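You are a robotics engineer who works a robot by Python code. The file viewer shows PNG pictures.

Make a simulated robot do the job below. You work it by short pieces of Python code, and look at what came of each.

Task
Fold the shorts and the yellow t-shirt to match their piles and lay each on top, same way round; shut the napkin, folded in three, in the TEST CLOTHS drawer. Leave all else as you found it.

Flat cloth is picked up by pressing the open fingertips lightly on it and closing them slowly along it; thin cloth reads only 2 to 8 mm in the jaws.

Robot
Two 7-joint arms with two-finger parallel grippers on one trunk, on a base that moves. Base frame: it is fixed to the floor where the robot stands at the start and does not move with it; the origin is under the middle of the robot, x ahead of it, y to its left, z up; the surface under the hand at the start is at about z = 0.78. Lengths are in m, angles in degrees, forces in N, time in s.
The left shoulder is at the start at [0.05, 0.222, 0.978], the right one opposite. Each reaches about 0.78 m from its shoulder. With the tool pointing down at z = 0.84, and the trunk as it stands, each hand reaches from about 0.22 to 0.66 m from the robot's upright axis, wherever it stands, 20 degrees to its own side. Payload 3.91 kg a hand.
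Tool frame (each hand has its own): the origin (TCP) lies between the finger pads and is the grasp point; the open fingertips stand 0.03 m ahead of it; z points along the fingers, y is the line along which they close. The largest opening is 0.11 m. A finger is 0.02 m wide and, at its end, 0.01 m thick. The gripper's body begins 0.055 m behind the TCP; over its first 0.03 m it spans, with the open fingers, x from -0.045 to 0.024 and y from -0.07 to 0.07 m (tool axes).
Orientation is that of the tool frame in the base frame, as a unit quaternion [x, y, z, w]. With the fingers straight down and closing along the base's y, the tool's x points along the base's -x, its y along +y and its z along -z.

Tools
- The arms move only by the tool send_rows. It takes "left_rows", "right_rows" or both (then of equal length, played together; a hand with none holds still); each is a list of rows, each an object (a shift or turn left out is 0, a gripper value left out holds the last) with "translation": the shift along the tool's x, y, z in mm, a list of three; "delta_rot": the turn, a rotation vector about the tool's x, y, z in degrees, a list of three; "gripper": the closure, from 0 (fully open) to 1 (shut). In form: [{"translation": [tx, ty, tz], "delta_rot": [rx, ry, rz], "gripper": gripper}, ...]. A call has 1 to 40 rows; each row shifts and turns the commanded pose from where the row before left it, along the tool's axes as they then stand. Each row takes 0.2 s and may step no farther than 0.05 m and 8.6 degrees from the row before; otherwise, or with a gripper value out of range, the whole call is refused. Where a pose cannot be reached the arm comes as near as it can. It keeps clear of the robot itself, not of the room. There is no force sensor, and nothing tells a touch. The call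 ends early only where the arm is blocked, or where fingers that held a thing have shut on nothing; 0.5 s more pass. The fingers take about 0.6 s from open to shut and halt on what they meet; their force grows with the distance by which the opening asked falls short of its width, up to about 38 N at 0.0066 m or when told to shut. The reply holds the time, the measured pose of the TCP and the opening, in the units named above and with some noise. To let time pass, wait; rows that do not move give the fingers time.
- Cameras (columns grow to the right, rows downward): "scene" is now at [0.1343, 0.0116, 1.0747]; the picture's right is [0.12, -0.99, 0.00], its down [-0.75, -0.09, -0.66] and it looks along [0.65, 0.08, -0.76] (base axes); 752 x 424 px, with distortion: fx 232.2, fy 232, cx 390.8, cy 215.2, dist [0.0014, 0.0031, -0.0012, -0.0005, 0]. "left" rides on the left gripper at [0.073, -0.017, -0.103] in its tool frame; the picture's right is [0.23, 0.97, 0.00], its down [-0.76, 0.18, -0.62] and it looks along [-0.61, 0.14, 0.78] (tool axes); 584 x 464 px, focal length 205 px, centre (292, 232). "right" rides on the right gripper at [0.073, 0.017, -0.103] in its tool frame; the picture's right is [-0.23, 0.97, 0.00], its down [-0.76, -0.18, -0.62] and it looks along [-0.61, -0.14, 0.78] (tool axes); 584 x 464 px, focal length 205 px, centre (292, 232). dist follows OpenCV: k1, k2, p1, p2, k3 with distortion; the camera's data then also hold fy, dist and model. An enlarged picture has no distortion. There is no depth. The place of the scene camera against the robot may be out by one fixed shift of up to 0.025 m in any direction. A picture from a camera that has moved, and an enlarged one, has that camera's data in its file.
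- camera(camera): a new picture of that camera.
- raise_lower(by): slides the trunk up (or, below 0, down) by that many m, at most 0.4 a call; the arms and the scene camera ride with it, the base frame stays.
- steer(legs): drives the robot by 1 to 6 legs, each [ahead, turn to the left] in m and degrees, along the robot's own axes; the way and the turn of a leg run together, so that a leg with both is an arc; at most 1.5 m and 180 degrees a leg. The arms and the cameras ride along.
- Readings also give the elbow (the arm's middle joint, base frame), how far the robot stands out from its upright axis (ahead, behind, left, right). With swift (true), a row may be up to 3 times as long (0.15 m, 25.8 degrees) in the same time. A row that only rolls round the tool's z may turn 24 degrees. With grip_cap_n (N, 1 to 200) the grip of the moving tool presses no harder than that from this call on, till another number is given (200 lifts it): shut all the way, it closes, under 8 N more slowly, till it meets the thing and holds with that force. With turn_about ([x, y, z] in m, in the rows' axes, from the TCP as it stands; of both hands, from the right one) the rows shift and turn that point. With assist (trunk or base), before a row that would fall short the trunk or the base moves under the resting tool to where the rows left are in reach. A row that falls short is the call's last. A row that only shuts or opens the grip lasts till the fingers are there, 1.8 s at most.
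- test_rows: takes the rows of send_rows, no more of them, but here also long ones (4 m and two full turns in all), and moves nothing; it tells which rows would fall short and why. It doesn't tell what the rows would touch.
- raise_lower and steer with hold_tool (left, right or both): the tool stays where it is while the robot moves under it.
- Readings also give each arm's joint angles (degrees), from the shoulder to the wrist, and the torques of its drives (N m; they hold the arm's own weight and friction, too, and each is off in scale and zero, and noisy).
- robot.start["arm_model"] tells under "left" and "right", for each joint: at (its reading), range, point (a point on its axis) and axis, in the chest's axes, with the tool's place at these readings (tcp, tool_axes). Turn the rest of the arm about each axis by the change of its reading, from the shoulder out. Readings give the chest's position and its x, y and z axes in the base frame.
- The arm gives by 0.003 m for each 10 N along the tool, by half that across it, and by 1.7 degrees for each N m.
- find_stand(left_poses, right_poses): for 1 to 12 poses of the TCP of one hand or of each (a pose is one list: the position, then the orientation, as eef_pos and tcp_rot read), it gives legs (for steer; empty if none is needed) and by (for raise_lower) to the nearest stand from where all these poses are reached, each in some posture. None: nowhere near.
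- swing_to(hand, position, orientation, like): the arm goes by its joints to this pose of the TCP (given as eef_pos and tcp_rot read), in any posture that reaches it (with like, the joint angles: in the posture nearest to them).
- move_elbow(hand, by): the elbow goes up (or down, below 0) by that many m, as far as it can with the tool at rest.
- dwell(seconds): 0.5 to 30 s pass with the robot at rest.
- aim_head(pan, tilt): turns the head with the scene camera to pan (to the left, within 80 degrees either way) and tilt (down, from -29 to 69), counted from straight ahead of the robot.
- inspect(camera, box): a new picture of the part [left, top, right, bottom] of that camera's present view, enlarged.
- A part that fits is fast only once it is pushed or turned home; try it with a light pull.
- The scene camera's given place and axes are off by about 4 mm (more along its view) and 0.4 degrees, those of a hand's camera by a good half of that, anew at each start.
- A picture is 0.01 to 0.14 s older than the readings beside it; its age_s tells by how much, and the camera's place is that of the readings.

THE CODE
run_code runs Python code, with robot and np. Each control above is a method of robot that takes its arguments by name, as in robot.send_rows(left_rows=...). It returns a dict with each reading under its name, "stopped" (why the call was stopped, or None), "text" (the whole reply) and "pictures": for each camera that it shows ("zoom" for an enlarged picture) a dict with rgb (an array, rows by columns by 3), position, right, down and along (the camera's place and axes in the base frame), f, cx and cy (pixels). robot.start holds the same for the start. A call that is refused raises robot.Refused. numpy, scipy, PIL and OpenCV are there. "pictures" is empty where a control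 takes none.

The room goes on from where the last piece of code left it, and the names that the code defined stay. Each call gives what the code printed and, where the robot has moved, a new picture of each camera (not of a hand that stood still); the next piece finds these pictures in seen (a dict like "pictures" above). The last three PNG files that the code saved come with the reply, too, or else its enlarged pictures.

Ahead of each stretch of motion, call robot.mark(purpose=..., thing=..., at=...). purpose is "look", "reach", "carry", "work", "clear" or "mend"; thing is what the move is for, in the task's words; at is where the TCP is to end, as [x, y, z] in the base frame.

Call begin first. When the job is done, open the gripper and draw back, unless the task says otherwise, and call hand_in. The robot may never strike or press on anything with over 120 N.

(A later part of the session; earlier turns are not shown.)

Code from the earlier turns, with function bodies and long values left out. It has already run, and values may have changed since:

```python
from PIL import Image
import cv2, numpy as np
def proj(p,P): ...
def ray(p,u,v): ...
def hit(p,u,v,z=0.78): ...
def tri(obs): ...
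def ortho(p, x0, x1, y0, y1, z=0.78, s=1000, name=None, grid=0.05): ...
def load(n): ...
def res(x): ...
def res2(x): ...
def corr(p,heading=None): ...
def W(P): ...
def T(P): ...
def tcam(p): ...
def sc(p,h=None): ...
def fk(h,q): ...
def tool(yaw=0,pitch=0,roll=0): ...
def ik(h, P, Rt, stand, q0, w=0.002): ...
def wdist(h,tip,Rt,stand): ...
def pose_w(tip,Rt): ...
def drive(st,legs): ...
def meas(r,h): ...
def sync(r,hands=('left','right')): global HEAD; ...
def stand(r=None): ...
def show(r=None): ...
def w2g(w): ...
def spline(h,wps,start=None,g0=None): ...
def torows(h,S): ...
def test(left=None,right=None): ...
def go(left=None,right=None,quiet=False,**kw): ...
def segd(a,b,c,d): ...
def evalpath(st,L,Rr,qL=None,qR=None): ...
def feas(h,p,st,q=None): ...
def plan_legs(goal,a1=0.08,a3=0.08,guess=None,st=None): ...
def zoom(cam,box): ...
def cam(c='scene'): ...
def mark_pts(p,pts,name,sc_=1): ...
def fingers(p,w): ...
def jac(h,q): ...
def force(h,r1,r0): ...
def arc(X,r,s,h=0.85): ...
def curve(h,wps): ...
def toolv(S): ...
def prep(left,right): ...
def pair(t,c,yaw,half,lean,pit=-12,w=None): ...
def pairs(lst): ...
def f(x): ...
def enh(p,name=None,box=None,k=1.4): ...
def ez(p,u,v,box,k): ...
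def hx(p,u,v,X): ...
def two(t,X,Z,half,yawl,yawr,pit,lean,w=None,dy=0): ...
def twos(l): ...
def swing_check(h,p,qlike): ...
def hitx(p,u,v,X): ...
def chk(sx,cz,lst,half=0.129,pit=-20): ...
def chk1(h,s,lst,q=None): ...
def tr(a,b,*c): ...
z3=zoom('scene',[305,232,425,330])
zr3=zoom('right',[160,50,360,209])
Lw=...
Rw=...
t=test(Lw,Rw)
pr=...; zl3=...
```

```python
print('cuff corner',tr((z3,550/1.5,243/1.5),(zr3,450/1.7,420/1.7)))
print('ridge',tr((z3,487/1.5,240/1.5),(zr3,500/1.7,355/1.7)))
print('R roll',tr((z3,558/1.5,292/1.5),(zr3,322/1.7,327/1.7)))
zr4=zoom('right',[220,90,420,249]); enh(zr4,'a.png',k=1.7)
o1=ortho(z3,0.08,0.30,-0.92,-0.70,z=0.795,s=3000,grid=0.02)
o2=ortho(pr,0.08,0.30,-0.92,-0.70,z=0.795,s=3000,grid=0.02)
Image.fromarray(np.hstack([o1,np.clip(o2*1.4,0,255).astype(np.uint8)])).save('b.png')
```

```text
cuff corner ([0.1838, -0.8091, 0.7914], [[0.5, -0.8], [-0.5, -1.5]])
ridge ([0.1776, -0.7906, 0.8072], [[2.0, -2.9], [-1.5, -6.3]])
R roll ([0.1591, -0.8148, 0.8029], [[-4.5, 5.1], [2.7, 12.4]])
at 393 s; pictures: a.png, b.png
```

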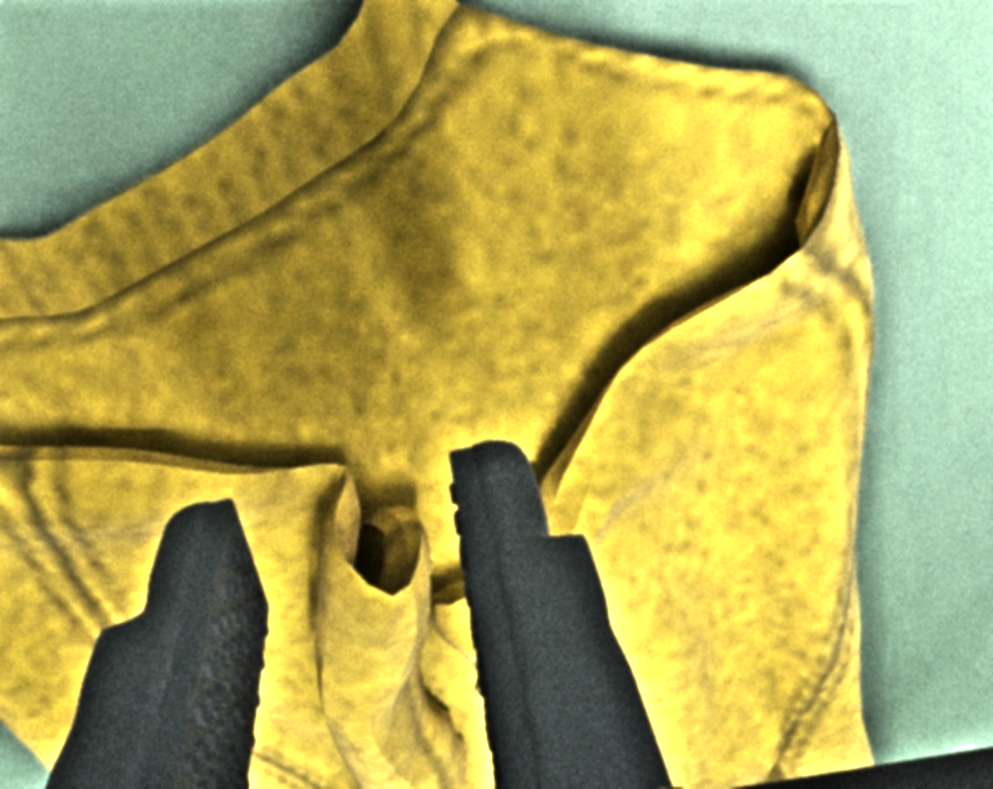

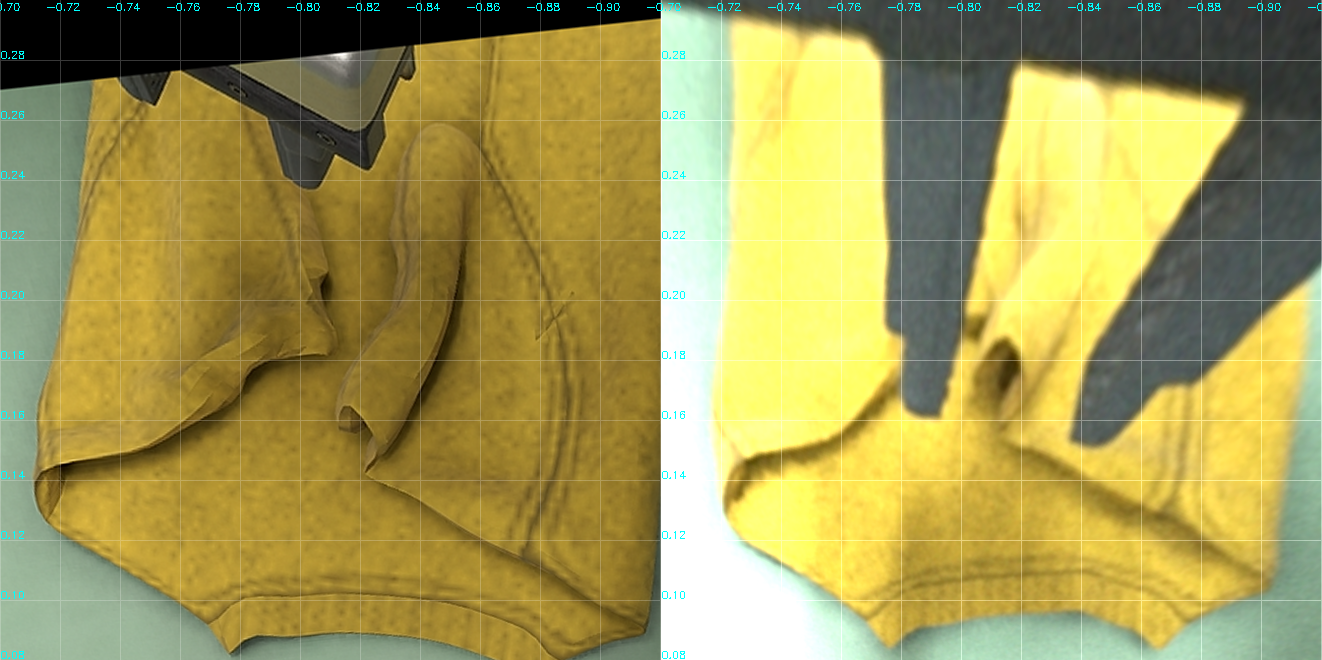

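```python
Lw=[(1.2,0.487,-0.728,0.83,-2,36,0,0.032)]
Rw=[(1.2,0.222,-0.792,0.838,-2,17,0,0.03)]
t=test(Lw,Rw)
if 'every row' in t['text'] and 'short' not in t['text']:
    robot.mark(purpose='reach',thing='yellow t-shirt',at=W([0.475,-0.728,0.81]).tolist())
    r=go(Lw,Rw)
    pl=cam('left'); pr=cam('right')
    zr5=zoom('right',[200,70,400,229]); enh(zr5,'a.png',k=1.7)
    o2=ortho(zr5,0.14,0.30,-0.88,-0.72,z=0.792,s=4000,grid=0.02)
    o1=ortho(pl,0.41,0.57,-0.82,-0.66,z=0.785,s=4000,grid=0.02)
    Image.fromarray(np.hstack([o1,np.clip(o2*1.3,0,255).astype(np.uint8)])).save('b.png')
```

```text
left 6 max step mm 12.8 deg 0.3
right 6 max step mm 16.8 deg 2.6
every row is in reach
t 394.5 stopped None stand [-0.143 -0.923  6.25   1.226]
  left [0.4868, -0.7279, 0.8288, -2.1056, 36.1087, -0.0187] w 0.0335 elbow [ 0.147 -0.582  1.145] q [74.9, 20.4, -109.8, 62.3, -127.6, 36.6, -118.9] tau [15.86, -0.47, 5.23, -0.18, -0.27, -0.29, 0.11]
  right [0.2225, -0.7923, 0.8389, -2.0922, 16.7941, -0.0448] w 0.0302 elbow [ 0.208 -1.055  1.15 ] q [76.5, -6.6, -111.0, 87.1, -119.7, 76.1, -68.5] tau [12.37, -1.16, 5.29, 1.55, -0.32, 0.02, 0.07]
at 394 s; pictures: scene, right, left, a.png, b.png
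```

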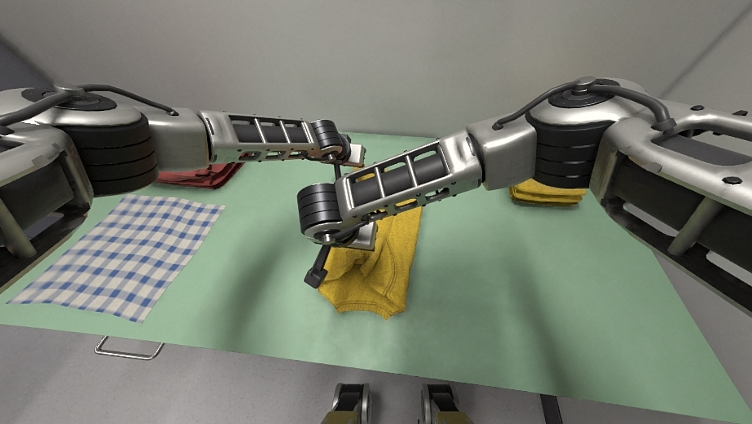

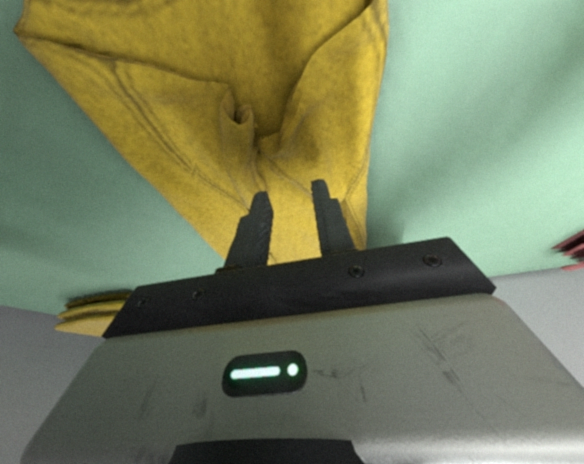

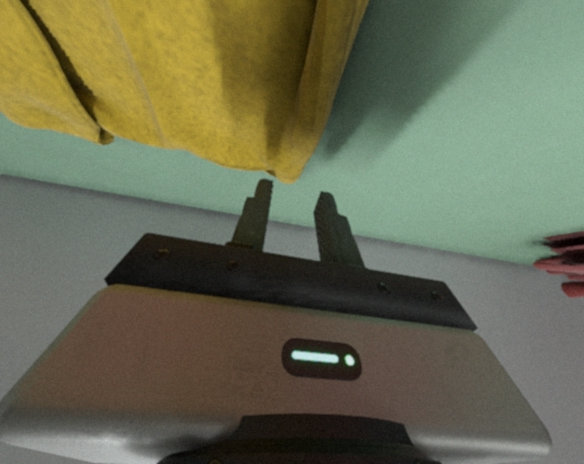

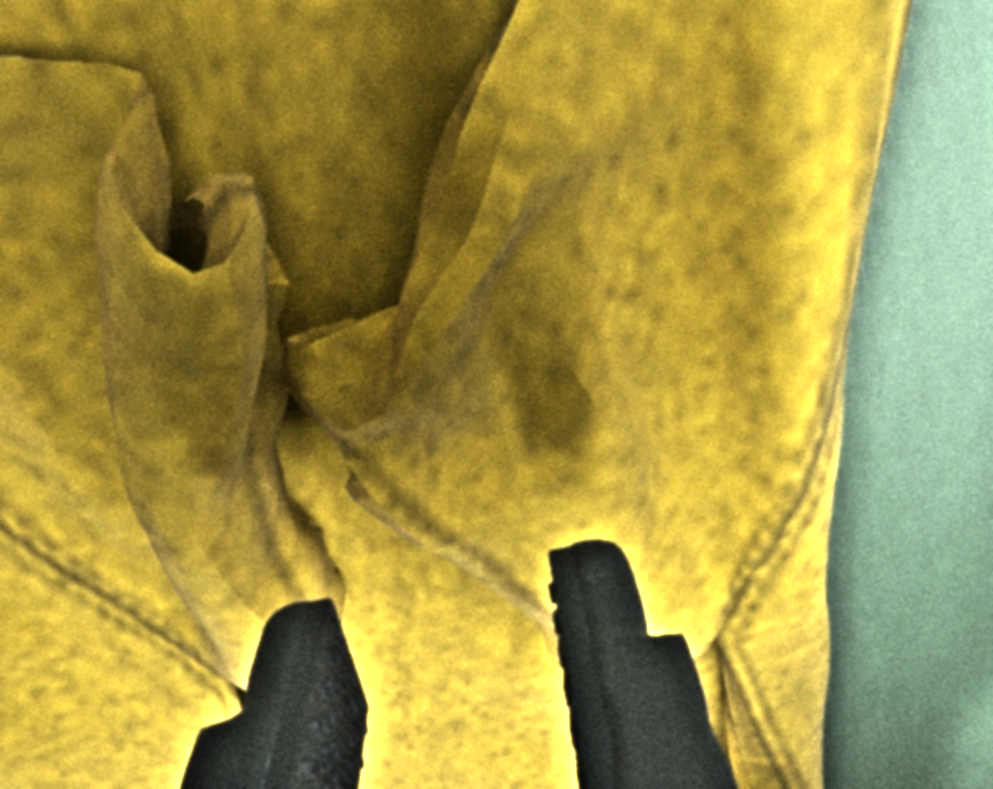

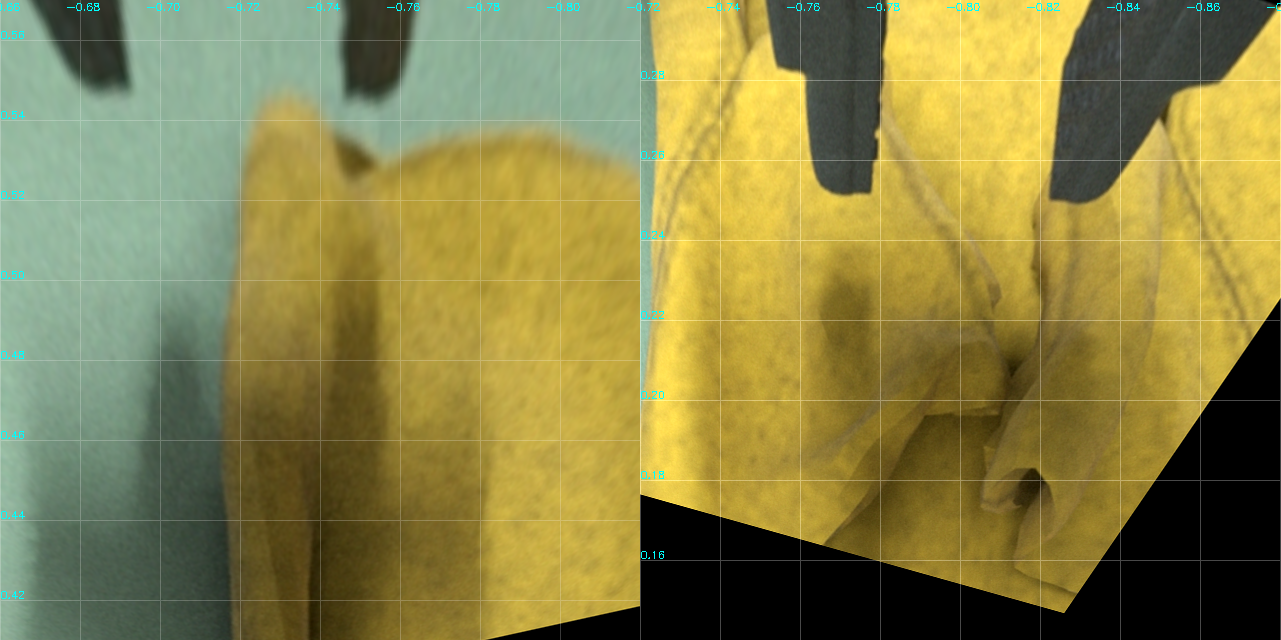

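```python
Lw=[(0.8,0.497,-0.7285,0.797,-2,38,0,0.033),(1.2,0.497,-0.7285,0.785,-2,38,0,0.033),(2.4,0.4965,-0.7425,0.785,-2,38,0,0.0),(2.7,0.4965,-0.743,0.7855,-2,38,0,0.0),(3.3,0.496,-0.755,0.808,-3,38,2,0.0)]
Rw=[(0.8,0.238,-0.790,0.805,22,17,7,0.028),(1.2,0.238,-0.790,0.790,24,17,8,0.028),(2.4,0.234,-0.781,0.791,24,17,8,0.0),(2.7,0.234,-0.7805,0.7915,24,17,8,0.0),(3.3,0.233,-0.783,0.818,22,17,10,0.0)]
t=test(Lw,Rw)
if 'every row' in t['text'] and 'short' not in t['text']:
    robot.mark(purpose='reach',thing='yellow t-shirt',at=W([0.478,-0.743,0.81]).tolist())
    r=go(Lw,Rw)
    zr5=zoom('right',[200,70,400,229]); enh(zr5,'a.png',k=1.7)
```

```text
left 17 max step mm 11.3 deg 1.0
right 17 max step mm 11.8 deg 7.5
every row is in reach
t 398.9 stopped None stand [-0.143 -0.923  6.25   1.225]
  left [0.4957, -0.7545, 0.8078, -2.9229, 37.8408, 1.7964] w 0.0023 elbow [ 0.153 -0.614  1.126] q [71.6, 13.8, -110.2, 54.7, -131.9, 35.3, -116.6] tau [15.14, -0.9, 4.95, -0.55, -0.31, -0.33, 0.06]
  right [0.2333, -0.7832, 0.8193, 21.9249, 16.9279, 9.9119] w 0.0036 elbow [ 0.217 -1.102  1.146] q [76.1, 2.4, -113.8, 90.8, -123.6, 54.8, -90.8] tau [12.95, -1.95, 5.54, 1.16, -0.13, -0.22, -0.03]
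at 399 s; pictures: scene, right, left, a.png
```

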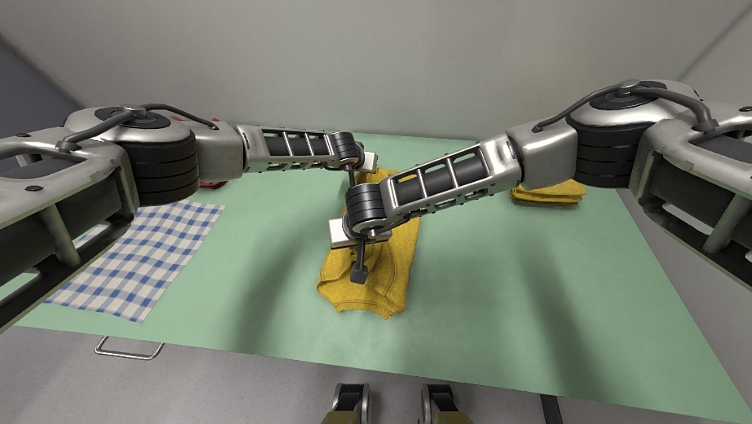

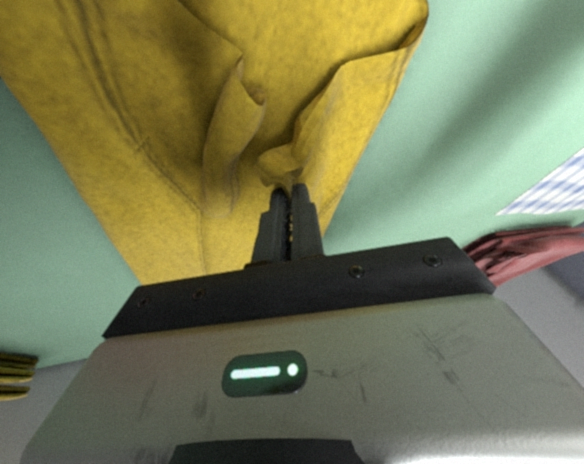

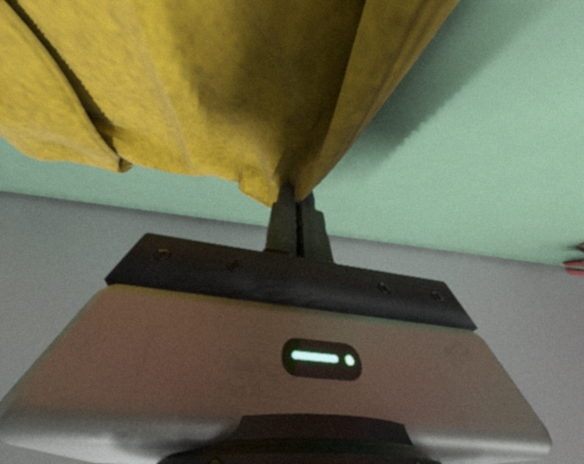

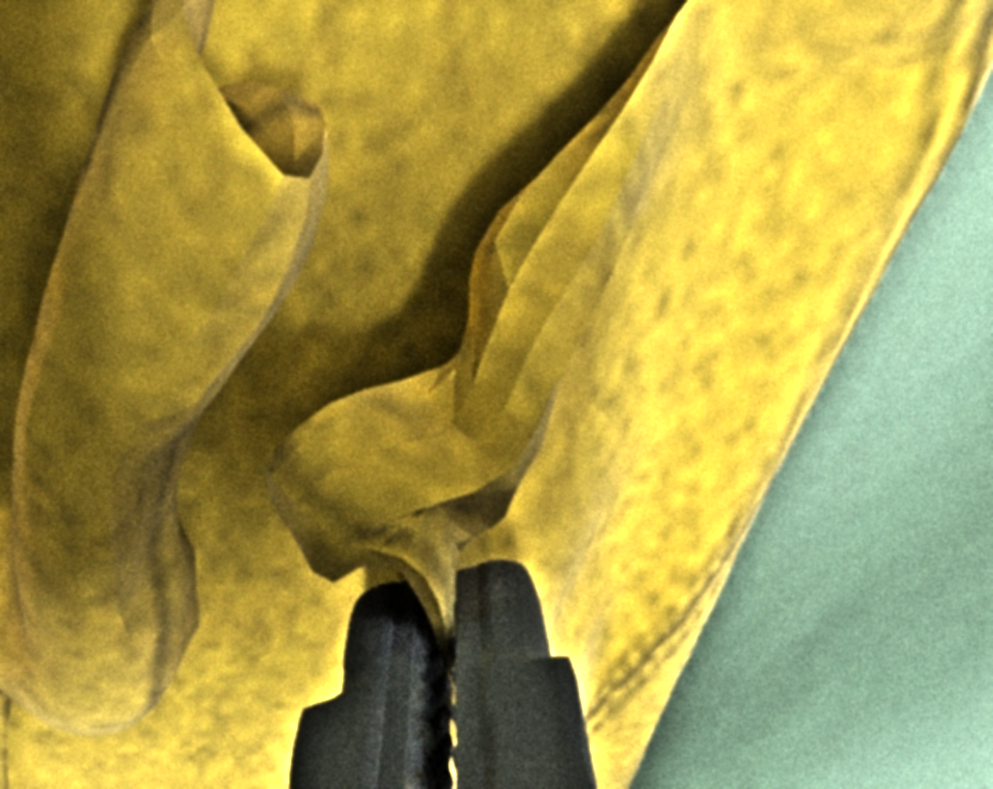

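```python
Lw=[(0.6,0.496,-0.772,0.814,-3,39,6),(1.2,0.495,-0.792,0.812,-4,40,12),(1.8,0.494,-0.808,0.800,-5,41,17)]
Rw=[(0.6,0.234,-0.800,0.830,21,17,16),(1.2,0.235,-0.822,0.828,20,17,23),(1.8,0.236,-0.838,0.810,20,17,28)]
t=test(Lw,Rw)
if 'every row' in t['text'] and 'short' not in t['text']:
    robot.mark(purpose='work',thing='yellow t-shirt',at=W([0.475,-0.815,0.822]).tolist())
    r=go(Lw,Rw)
    z=zoom('scene',[290,155,530,335]); enh(z,'a.png',k=1.4)
    o=ortho(z,0.04,0.58,-1.05,-0.62,s=1800,name='c.png')
```

```text
left 9 max step mm 8.6 deg 2.2
right 9 max step mm 10.8 deg 2.5
every row is in reach
t 401.2 stopped None stand [-0.143 -0.923  6.25   1.226]
  left [0.4941, -0.8072, 0.7999, -4.7125, 41.0905, 16.8181] w 0.0023 elbow [ 0.16  -0.685  1.112] q [69.3, 0.0, -115.4, 46.8, -143.8, 46.4, -110.5] tau [15.13, -1.56, 4.08, -0.48, -0.41, -0.02, 0.0]
  right [0.2363, -0.8381, 0.8108, 20.0266, 17.0163, 27.942] w 0.0036 elbow [ 0.205 -1.21   1.128] q [71.2, 23.2, -113.3, 100.6, -130.2, 34.3, -92.5] tau [11.9, -0.21, 5.32, 2.86, -0.18, -0.41, 0.09]
at 401 s; pictures: scene, right, left, a.png, c.png
```

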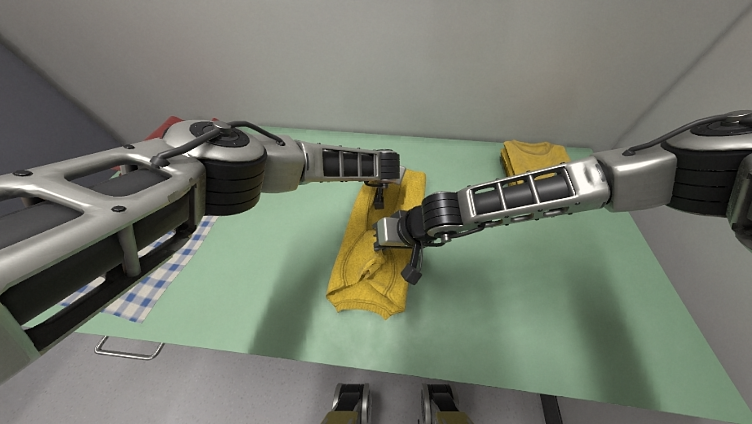

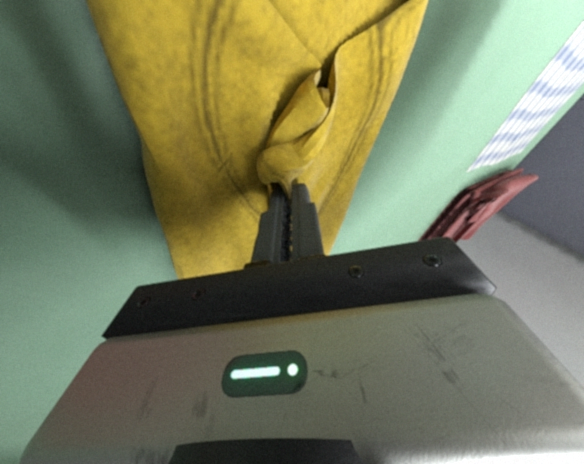

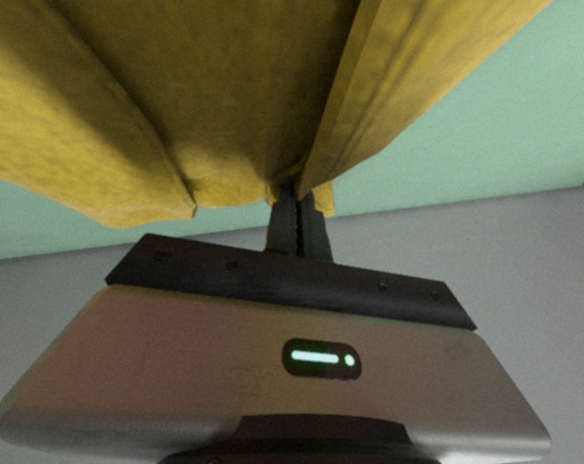

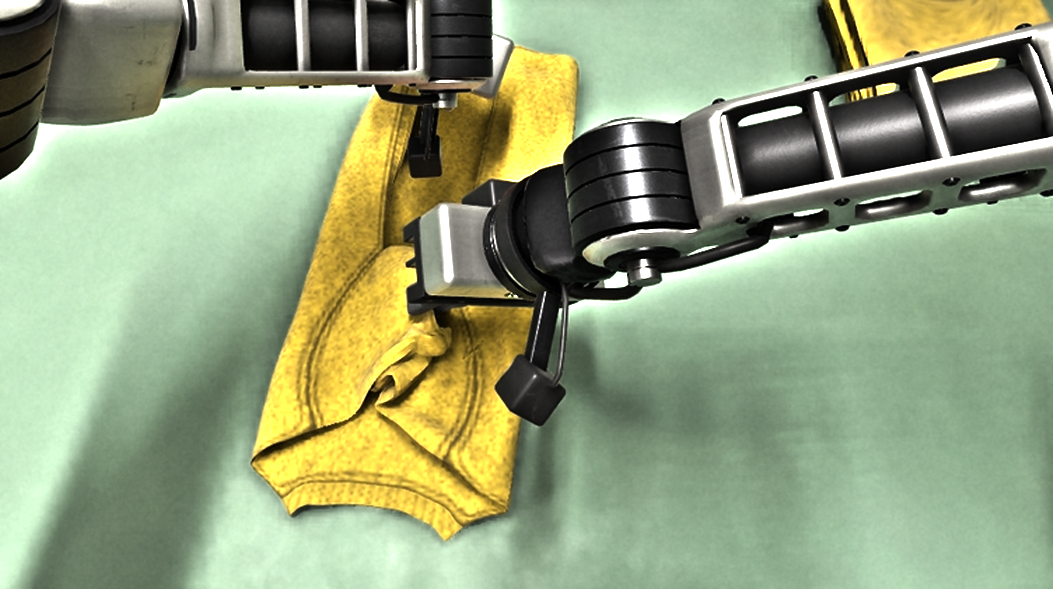

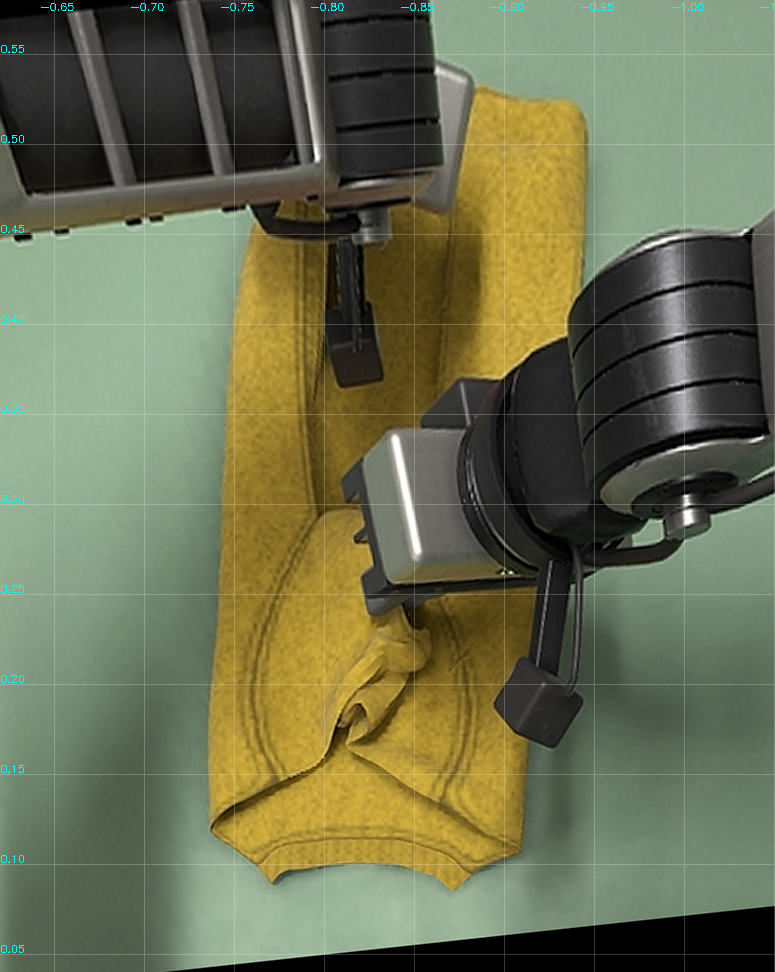

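```python
Lw=[(0.8,0.496,-0.821,0.799,-5,42,19)]
Rw=[(0.8,0.229,-0.851,0.808,20,17,30)]
t=test(Lw,Rw)
if 'every row' in t['text'] and 'short' not in t['text']:
    robot.mark(purpose='work',thing='yellow t-shirt',at=W([0.477,-0.828,0.82]).tolist())
    r=go(Lw,Rw)
    z=zoom('scene',[290,155,530,335])
    o=ortho(z,0.04,0.58,-1.05,-0.62,s=1800,name='c.png')
```

```text
left 4 max step mm 4.3 deg 0.7
right 4 max step mm 4.9 deg 0.6
every row is in reach
t 402.5 stopped None stand [-0.143 -0.923  6.25   1.226]
  left [0.4954, -0.8205, 0.7985, -4.9257, 42.0209, 18.8069] w 0.0023 elbow [ 0.157 -0.703  1.107] q [68.2, -3.4, -116.2, 43.2, -144.8, 47.1, -110.5] tau [14.36, -2.8, 3.69, -1.0, -0.39, 0.0, 0.05]
  right [0.2289, -0.8507, 0.8086, 20.1091, 17.0878, 30.0223] w 0.0036 elbow [ 0.198 -1.228  1.124] q [69.8, 26.7, -113.3, 102.9, -132.4, 31.9, -92.4] tau [11.65, -0.42, 5.57, 2.77, -0.15, -0.55, 0.02]
at 402 s; pictures: scene, right, left, c.png
```

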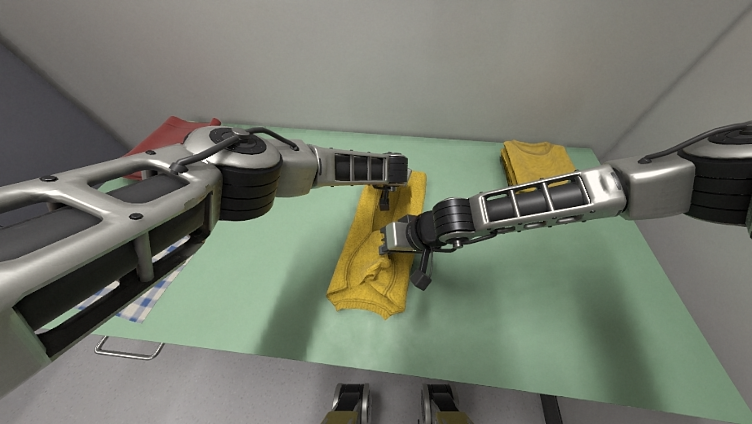

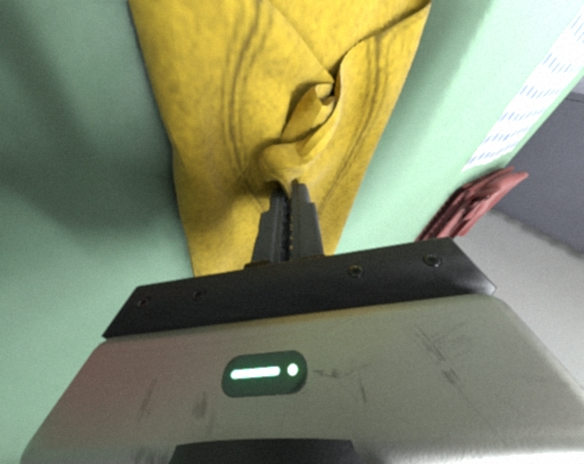

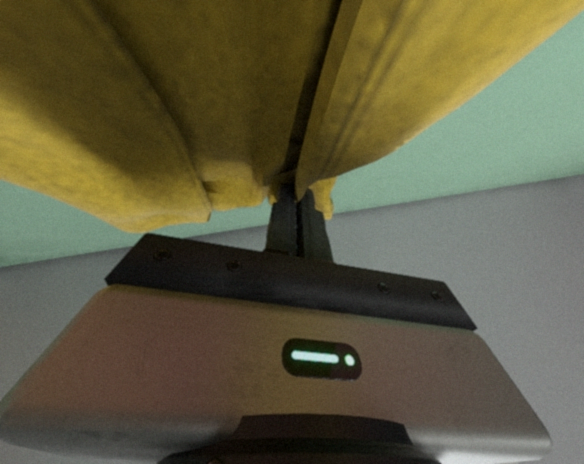

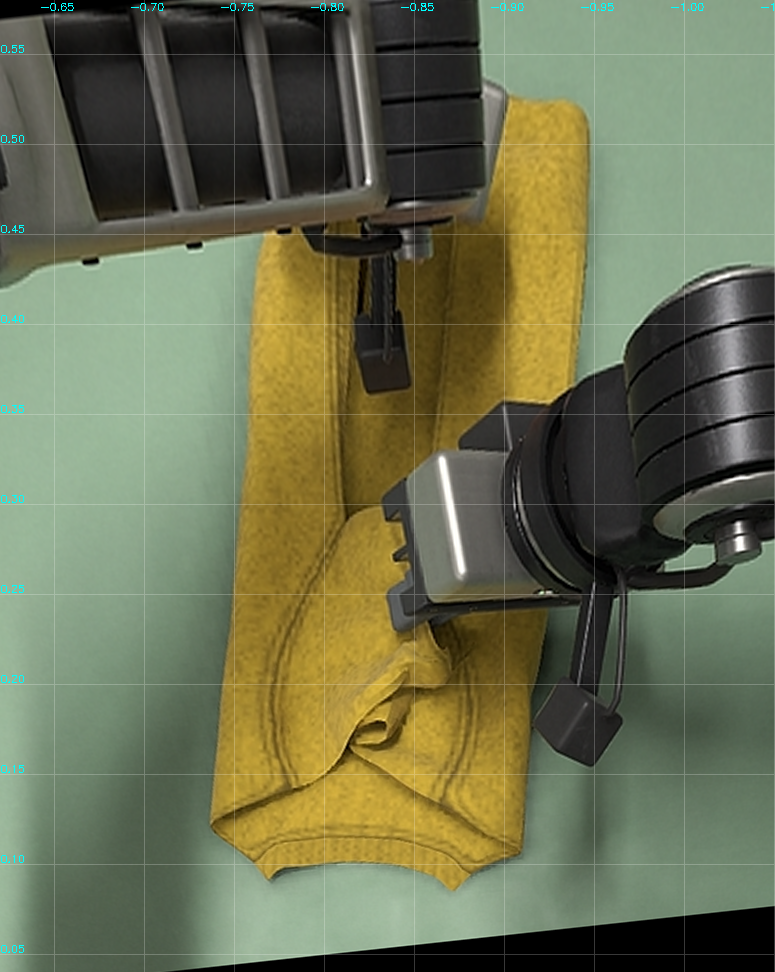

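```python
Lw=[(0.5,0.496,-0.832,0.806,-5,42,19,0.028),(1.1,0.490,-0.845,0.845,-5,41,17,0.03),(2.4,0.33,-0.73,0.90,-5,22,2,0.06)]
Rw=[(0.5,0.231,-0.861,0.814,20,17,30,0.028),(1.1,0.24,-0.888,0.85,17,17,28,0.03),(2.4,0.33,-1.03,0.91,-25,12,16,0.036)]
t=test(Lw,Rw)
if 'every row' in t['text'] and 'short' not in t['text']:
    robot.mark(purpose='clear',thing='yellow t-shirt',at=W([0.32,-0.73,0.93]).tolist())
    r=go(Lw,Rw)
    z=zoom('scene',[290,155,530,335]); enh(z,'a.png',k=1.4)
    o=ortho(z,0.04,0.58,-1.05,-0.62,s=1800,name='c.png')
```

```text
left 13 max step mm 36.5 deg 4.3
right 13 max step mm 29.2 deg 7.5
every row is in reach
t 405.4 stopped None stand [-0.143 -0.923  6.25   1.226]
  left [0.3297, -0.7299, 0.8998, -4.8459, 22.2586, 1.8877] w 0.0603 elbow [ 0.106 -0.499  1.205] q [86.8, 39.1, -109.8, 106.2, -121.5, 61.1, -112.9] tau [12.25, -0.66, 6.26, 0.43, -0.12, -0.04, 0.09]
  right [0.3303, -1.0303, 0.9111, -24.9329, 12.098, 16.0025] w 0.0346 elbow [ 0.167 -1.322  1.207] q [86.5, 47.8, -107.3, 113.1, -116.9, 59.6, -73.0] tau [11.93, 0.03, 5.65, 1.21, -0.26, -0.24, -0.03]
at 405 s; pictures: scene, right, left, a.png, c.png
```

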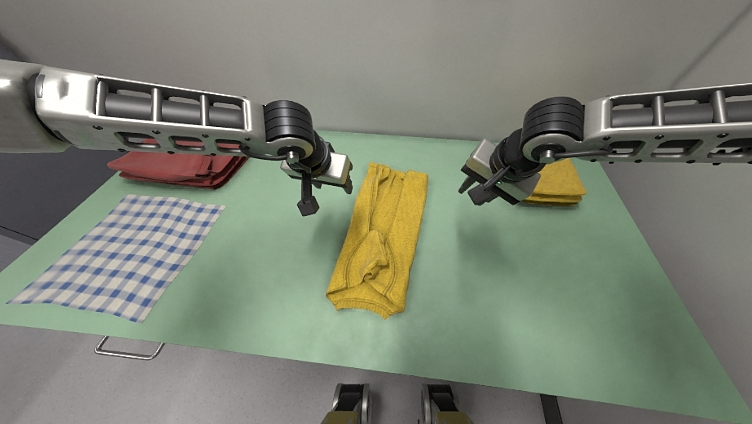

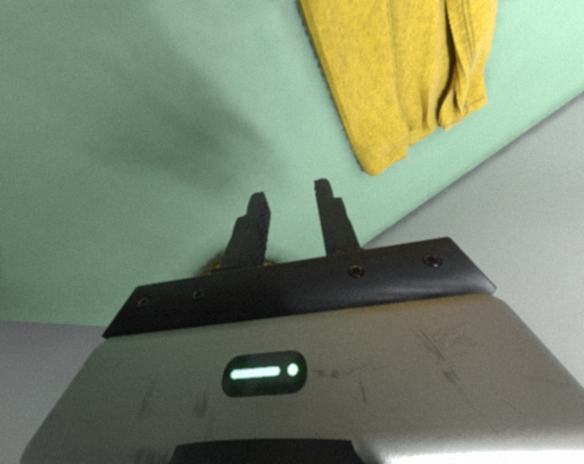

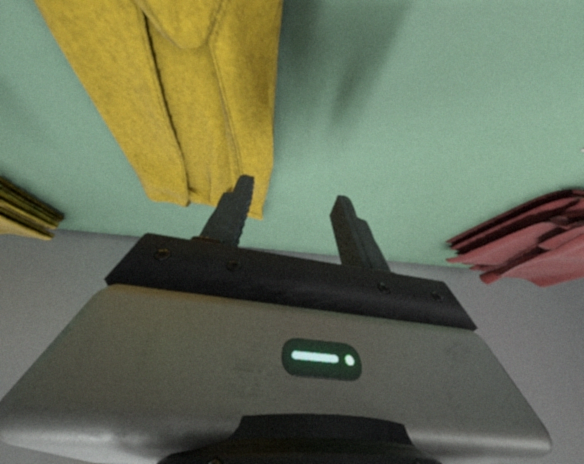

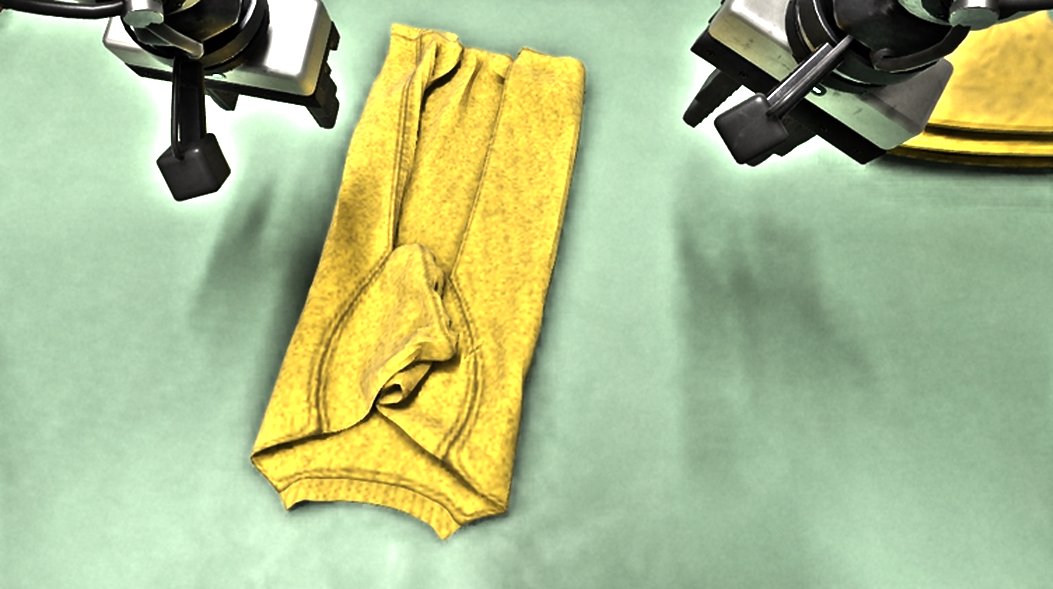

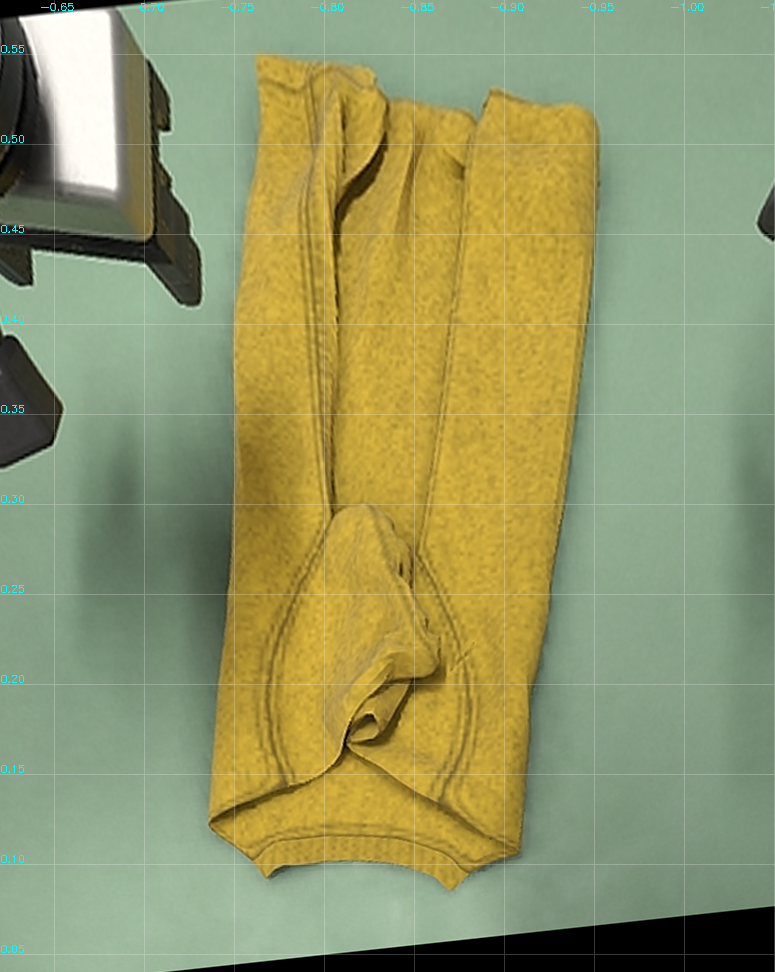

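```python
qLc=np.array([66,34,-77,67,-106,47,-63.]); qRc=np.array([79,30,-100,65,-92,36,-59.])
for s in ([-0.143,-0.923,6.25,1.05],[-0.143,-0.923,0,1.05],[-0.143,-0.923,0,1.10]):
    print(s)
    for ya,pi in ((115,-35),(122,-38)):
        chk1('left',s,[(0.522,-0.795,0.786,ya-3,pi,-3)],q=qLc); chk1('right',s,[(0.508,-0.915,0.786,-ya-3,pi,3)],q=qRc)
for s in ([-0.26,-0.923,0,1.05],[-0.26,-0.923,0,1.10]):
    print(s)
    chk1('left',s,[(0.32,-0.78,0.97,105,-32,-20),(0.125,-0.762,0.805,100,-30,-25),(0.30,-0.775,0.786,86,-26,0)],q=qLc); chk1('right',s,[(0.31,-0.9,0.97,-111,-32,20),(0.115,-0.882,0.805,-108,-30,25),(0.29,-0.905,0.786,-94,-26,0)],q=qRc)
zl6=zoom('left',[130,150,300,285]); enh(zl6,'a.png',k=1.5)
zr6=zoom('right',[340,60,510,195]); enh(zr6,'b.png',k=1.5)
zs6=zoom('scene',[358,155,438,200]); enh(zs6,'c.png',k=1.2)
```

```text
[-0.143, -0.923, 6.25, 1.05]
left (0.522, -0.795, 0.786, 112, -35, -3) e 0.2 [80, -1, -62, 8, -87, 68, -75] elb [0.18, -0.69, 1.01] wd 0.59
right (0.508, -0.915, 0.786, -118, -35, 3) e 0.0 [83, 22, -95, 59, -80, 46, -25] elb [0.22, -1.2, 1.02] wd 0.529
left (0.522, -0.795, 0.786, 119, -38, -3) e 0.0 [74, 10, -65, 33, -88, 62, -56] elb [0.16, -0.63, 0.98] wd 0.573
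right (0.508, -0.915, 0.786, -125, -38, 3) e 0.0 [84, 25, -97, 66, -87, 40, -11] elb [0.22, -1.21, 1.02] wd 0.514
[-0.143, -0.923, 0, 1.05]
left (0.522, -0.795, 0.786, 112, -35, -3) e 0.0 [74, 19, -66, 39, -87, 67, -59] elb [0.18, -0.62, 0.98] wd 0.566
right (0.508, -0.915, 0.786, -118, -35, 3) e 0.0 [82, 10, -92, 46, -78, 50, -33] elb [0.2, -1.18, 1.01] wd 0.554
left (0.522, -0.795, 0.786, 119, -38, -3) e 0.0 [71, 24, -67, 49, -88, 60, -48] elb [0.17, -0.59, 0.97] wd 0.549
right (0.508, -0.915, 0.786, -125, -38, 3) e 0.0 [83, 13, -96, 55, -83, 42, -19] elb [0.2, -1.19, 1.01] wd 0.538
[-0.143, -0.923, 0, 1.1]
left (0.522, -0.795, 0.786, 112, -35, -3) e 0.0 [70, 16, -64, 31, -87, 63, -66] elb [0.18, -0.64, 1.01] wd 0.575
right (0.508, -0.915, 0.786, -118, -35, 3) e 0.0 [76, 7, -92, 40, -78, 46, -38] elb [0.2, -1.16, 1.03] wd 0.564
left (0.522, -0.795, 0.786, 119, -38, -3) e 0.0 [67, 21, -66, 43, -88, 56, -54] elb [0.17, -0.61, 1.0] wd 0.56
right (0.508, -0.915, 0.786, -125, -38, 3) e 0.0 [77, 11, -95, 49, -83, 39, -23] elb [0.19, -1.18, 1.03] wd 0.549
[-0.26, -0.923, 0, 1.05]
left (0.32, -0.78, 0.97, 105, -32, -20) e 0.0 [87, 43, -67, 88, -92, 73, -37] elb [0.02, -0.51, 1.05] wd 0.449
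left (0.125, -0.762, 0.805, 100, -30, -25) e 0.0 [62, 74, -79, 138, -122, 50, -17] elb [-0.12, -0.42, 1.01] wd 0.25
left (0.3, -0.775, 0.786, 86, -26, 0) e 0.0 [72, 31, -68, 63, -86, 83, -67] elb [0.04, -0.56, 0.97] wd 0.521
right (0.31, -0.9, 0.97, -111, -32, 20) e 0.0 [106, 21, -95, 85, -91, 59, -7] elb [0.06, -1.23, 1.13] wd 0.458
right (0.115, -0.882, 0.805, -108, -30, 25) e 0.0 [84, 22, -101, 128, -140, 73, 37] elb [0.07, -1.24, 1.02] wd 0.291
right (0.29, -0.905, 0.786, -94, -26, 0) e 0.0 [73, 14, -73, 64, -94, 74, -41] elb [0.07, -1.2, 0.97] wd 0.518
[-0.26, -0.923, 0, 1.1]
left (0.32, -0.78, 0.97, 105, -32, -20) e 0.0 [81, 45, -69, 90, -95, 68, -37] elb [0.01, -0.51, 1.07] wd 0.441
left (0.125, -0.762, 0.805, 100, -30, -25) e 0.0 [53, 72, -79, 133, -132, 45, -16] elb [-0.12, -0.42, 1.03] wd 0.268
left (0.3, -0.775, 0.786, 86, -26, 0) e 0.0 [65, 29, -65, 59, -90, 80, -71] elb [0.04, -0.57, 1.0] wd 0.53
right (0.31, -0.9, 0.97, -111, -32, 20) e 0.0 [100, 22, -95, 88, -99, 56, -4] elb [0.07, -1.24, 1.15] wd 0.45
right (0.115, -0.882, 0.805, -108, -30, 25) e 0.0 [75, 23, -103, 125, -150, 72, 35] elb [0.06, -1.24, 1.02] wd 0.307
right (0.29, -0.905, 0.786, -94, -26, 0) e 0.0 [67, 12, -71, 60, -98, 71, -45] elb [0.06, -1.19, 0.99] wd 0.527
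at 405 s; pictures: a.png, b.png, c.png
```

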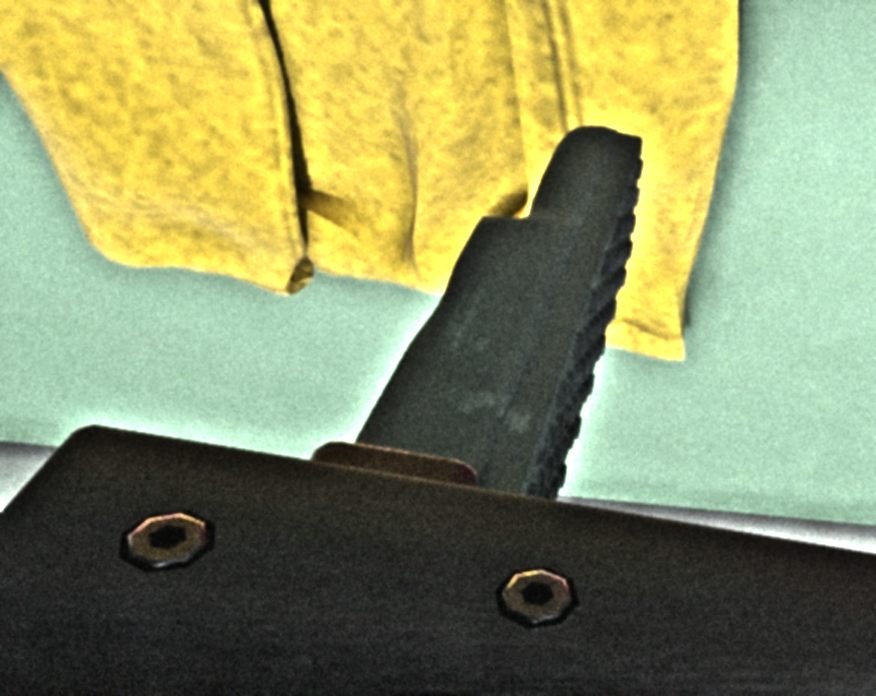

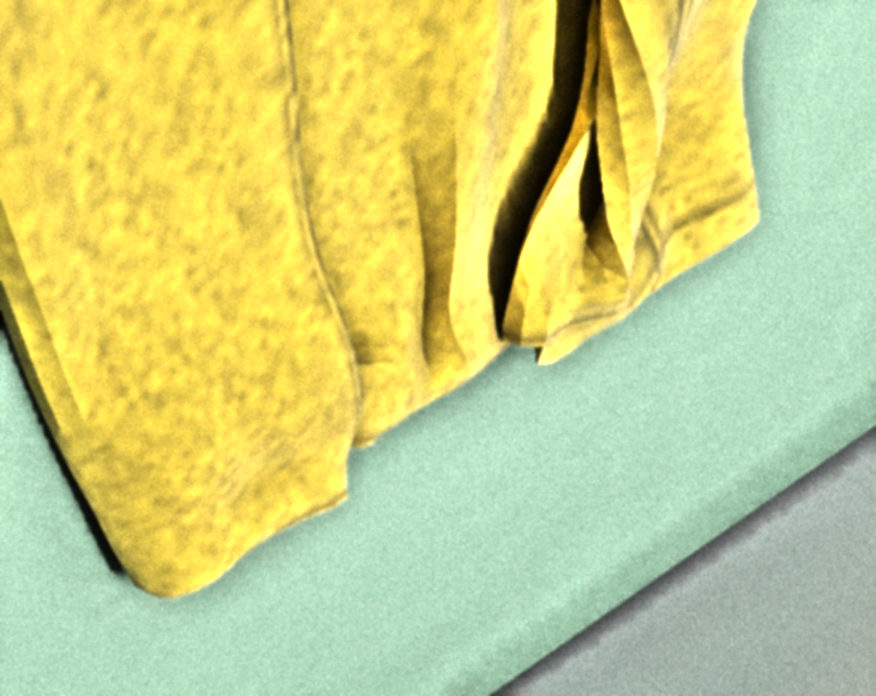

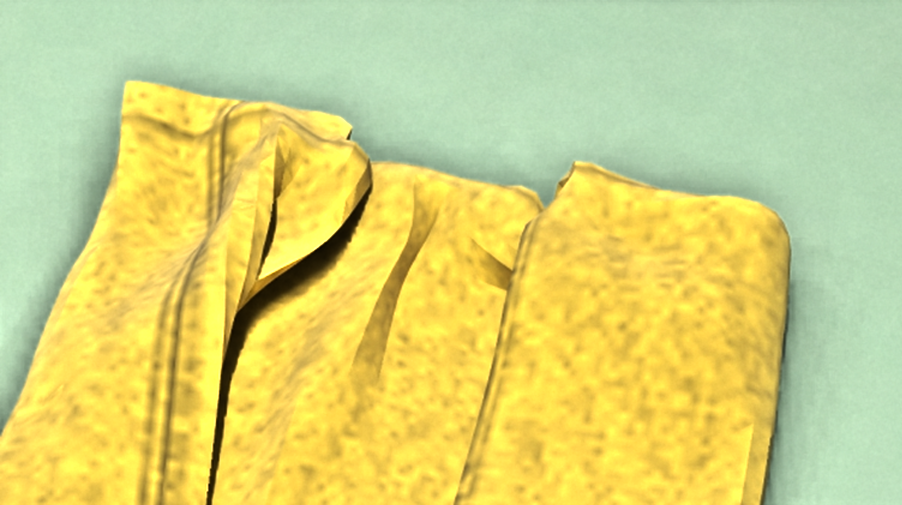

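```python
robot.mark(purpose='reach',thing='yellow t-shirt',at=W([0.51,-0.78,0.81]).tolist())
r=robot.steer(legs=[[0,-6.3]]); sync(r); show(r)
Lw=[(1.3,0.43,-0.765,0.935,45,0,-10,0.036),(2.6,0.50,-0.785,0.96,98,-28,-6,0.036),(3.3,0.515,-0.792,0.965,119,-38,-3,0.036)]
Rw=[(1.3,0.41,-1.00,0.94,-70,-8,12,0.036),(2.6,0.485,-0.93,0.96,-112,-31,5,0.036),(3.3,0.502,-0.917,0.965,-125,-38,3,0.036)]
t=test(Lw,Rw)
if 'every row' in t['text'] and 'short' not in t['text']:
    r=go(Lw,Rw,quiet=True)
    r=robot.raise_lower(by=-0.135); sync(r); show(r)
    pl=cam('left'); pr=cam('right')
    o1=ortho(pl,0.44,0.60,-0.96,-0.72,z=0.785,s=3500,grid=0.02)
    o2=ortho(pr,0.44,0.60,-0.99,-0.75,z=0.785,s=3500,grid=0.02)
    Image.fromarray(np.vstack([o1,o2])).save('b.png')
```

```text
t 406.7 stopped None stand [-0.141 -0.924 -0.15   1.226]
  left [0.3484, -0.7847, 0.8994, -11.3749, 22.0763, 1.9957] w 0.0603 elbow [ 0.153 -0.53   1.205] q [86.8, 38.9, -109.8, 106.1, -121.5, 61.3, -112.9] tau [11.93, -0.72, 6.23, 0.16, -0.24, -0.09, 0.08]
  right [0.3154, -1.0828, 0.9109, -31.3479, 12.1304, 16.1611] w 0.0346 elbow [ 0.12  -1.354  1.207] q [86.5, 47.8, -107.3, 113.1, -117.0, 59.6, -73.1] tau [12.36, -0.07, 5.81, 0.96, -0.28, -0.24, 0.04]
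left 19 max step mm 13.0 deg 7.7
right 19 max step mm 17.2 deg 6.5
every row is in reach
t 413.1 stopped None stand [-0.141 -0.924 -0.15   1.09 ]
  left [0.515, -0.7919, 0.8316, 118.7498, -38.1567, -3.1188] w 0.0364 elbow [ 0.174 -0.574  1.039] q [78.6, 29.4, -85.0, 54.2, -73.1, 52.7, -46.9] tau [15.84, -0.37, 5.92, 0.41, 0.38, -0.58, 0.01]
  right [0.5018, -0.9171, 0.8307, -124.6205, -37.856, 2.9999] w 0.0346 elbow [ 0.196 -1.204  1.041] q [80.3, 14.9, -89.7, 58.0, -89.8, 45.7, -16.2] tau [16.7, -0.63, 5.26, 0.65, 0.04, -0.8, -0.06]
at 413 s; pictures: scene, right, left, b.png
```

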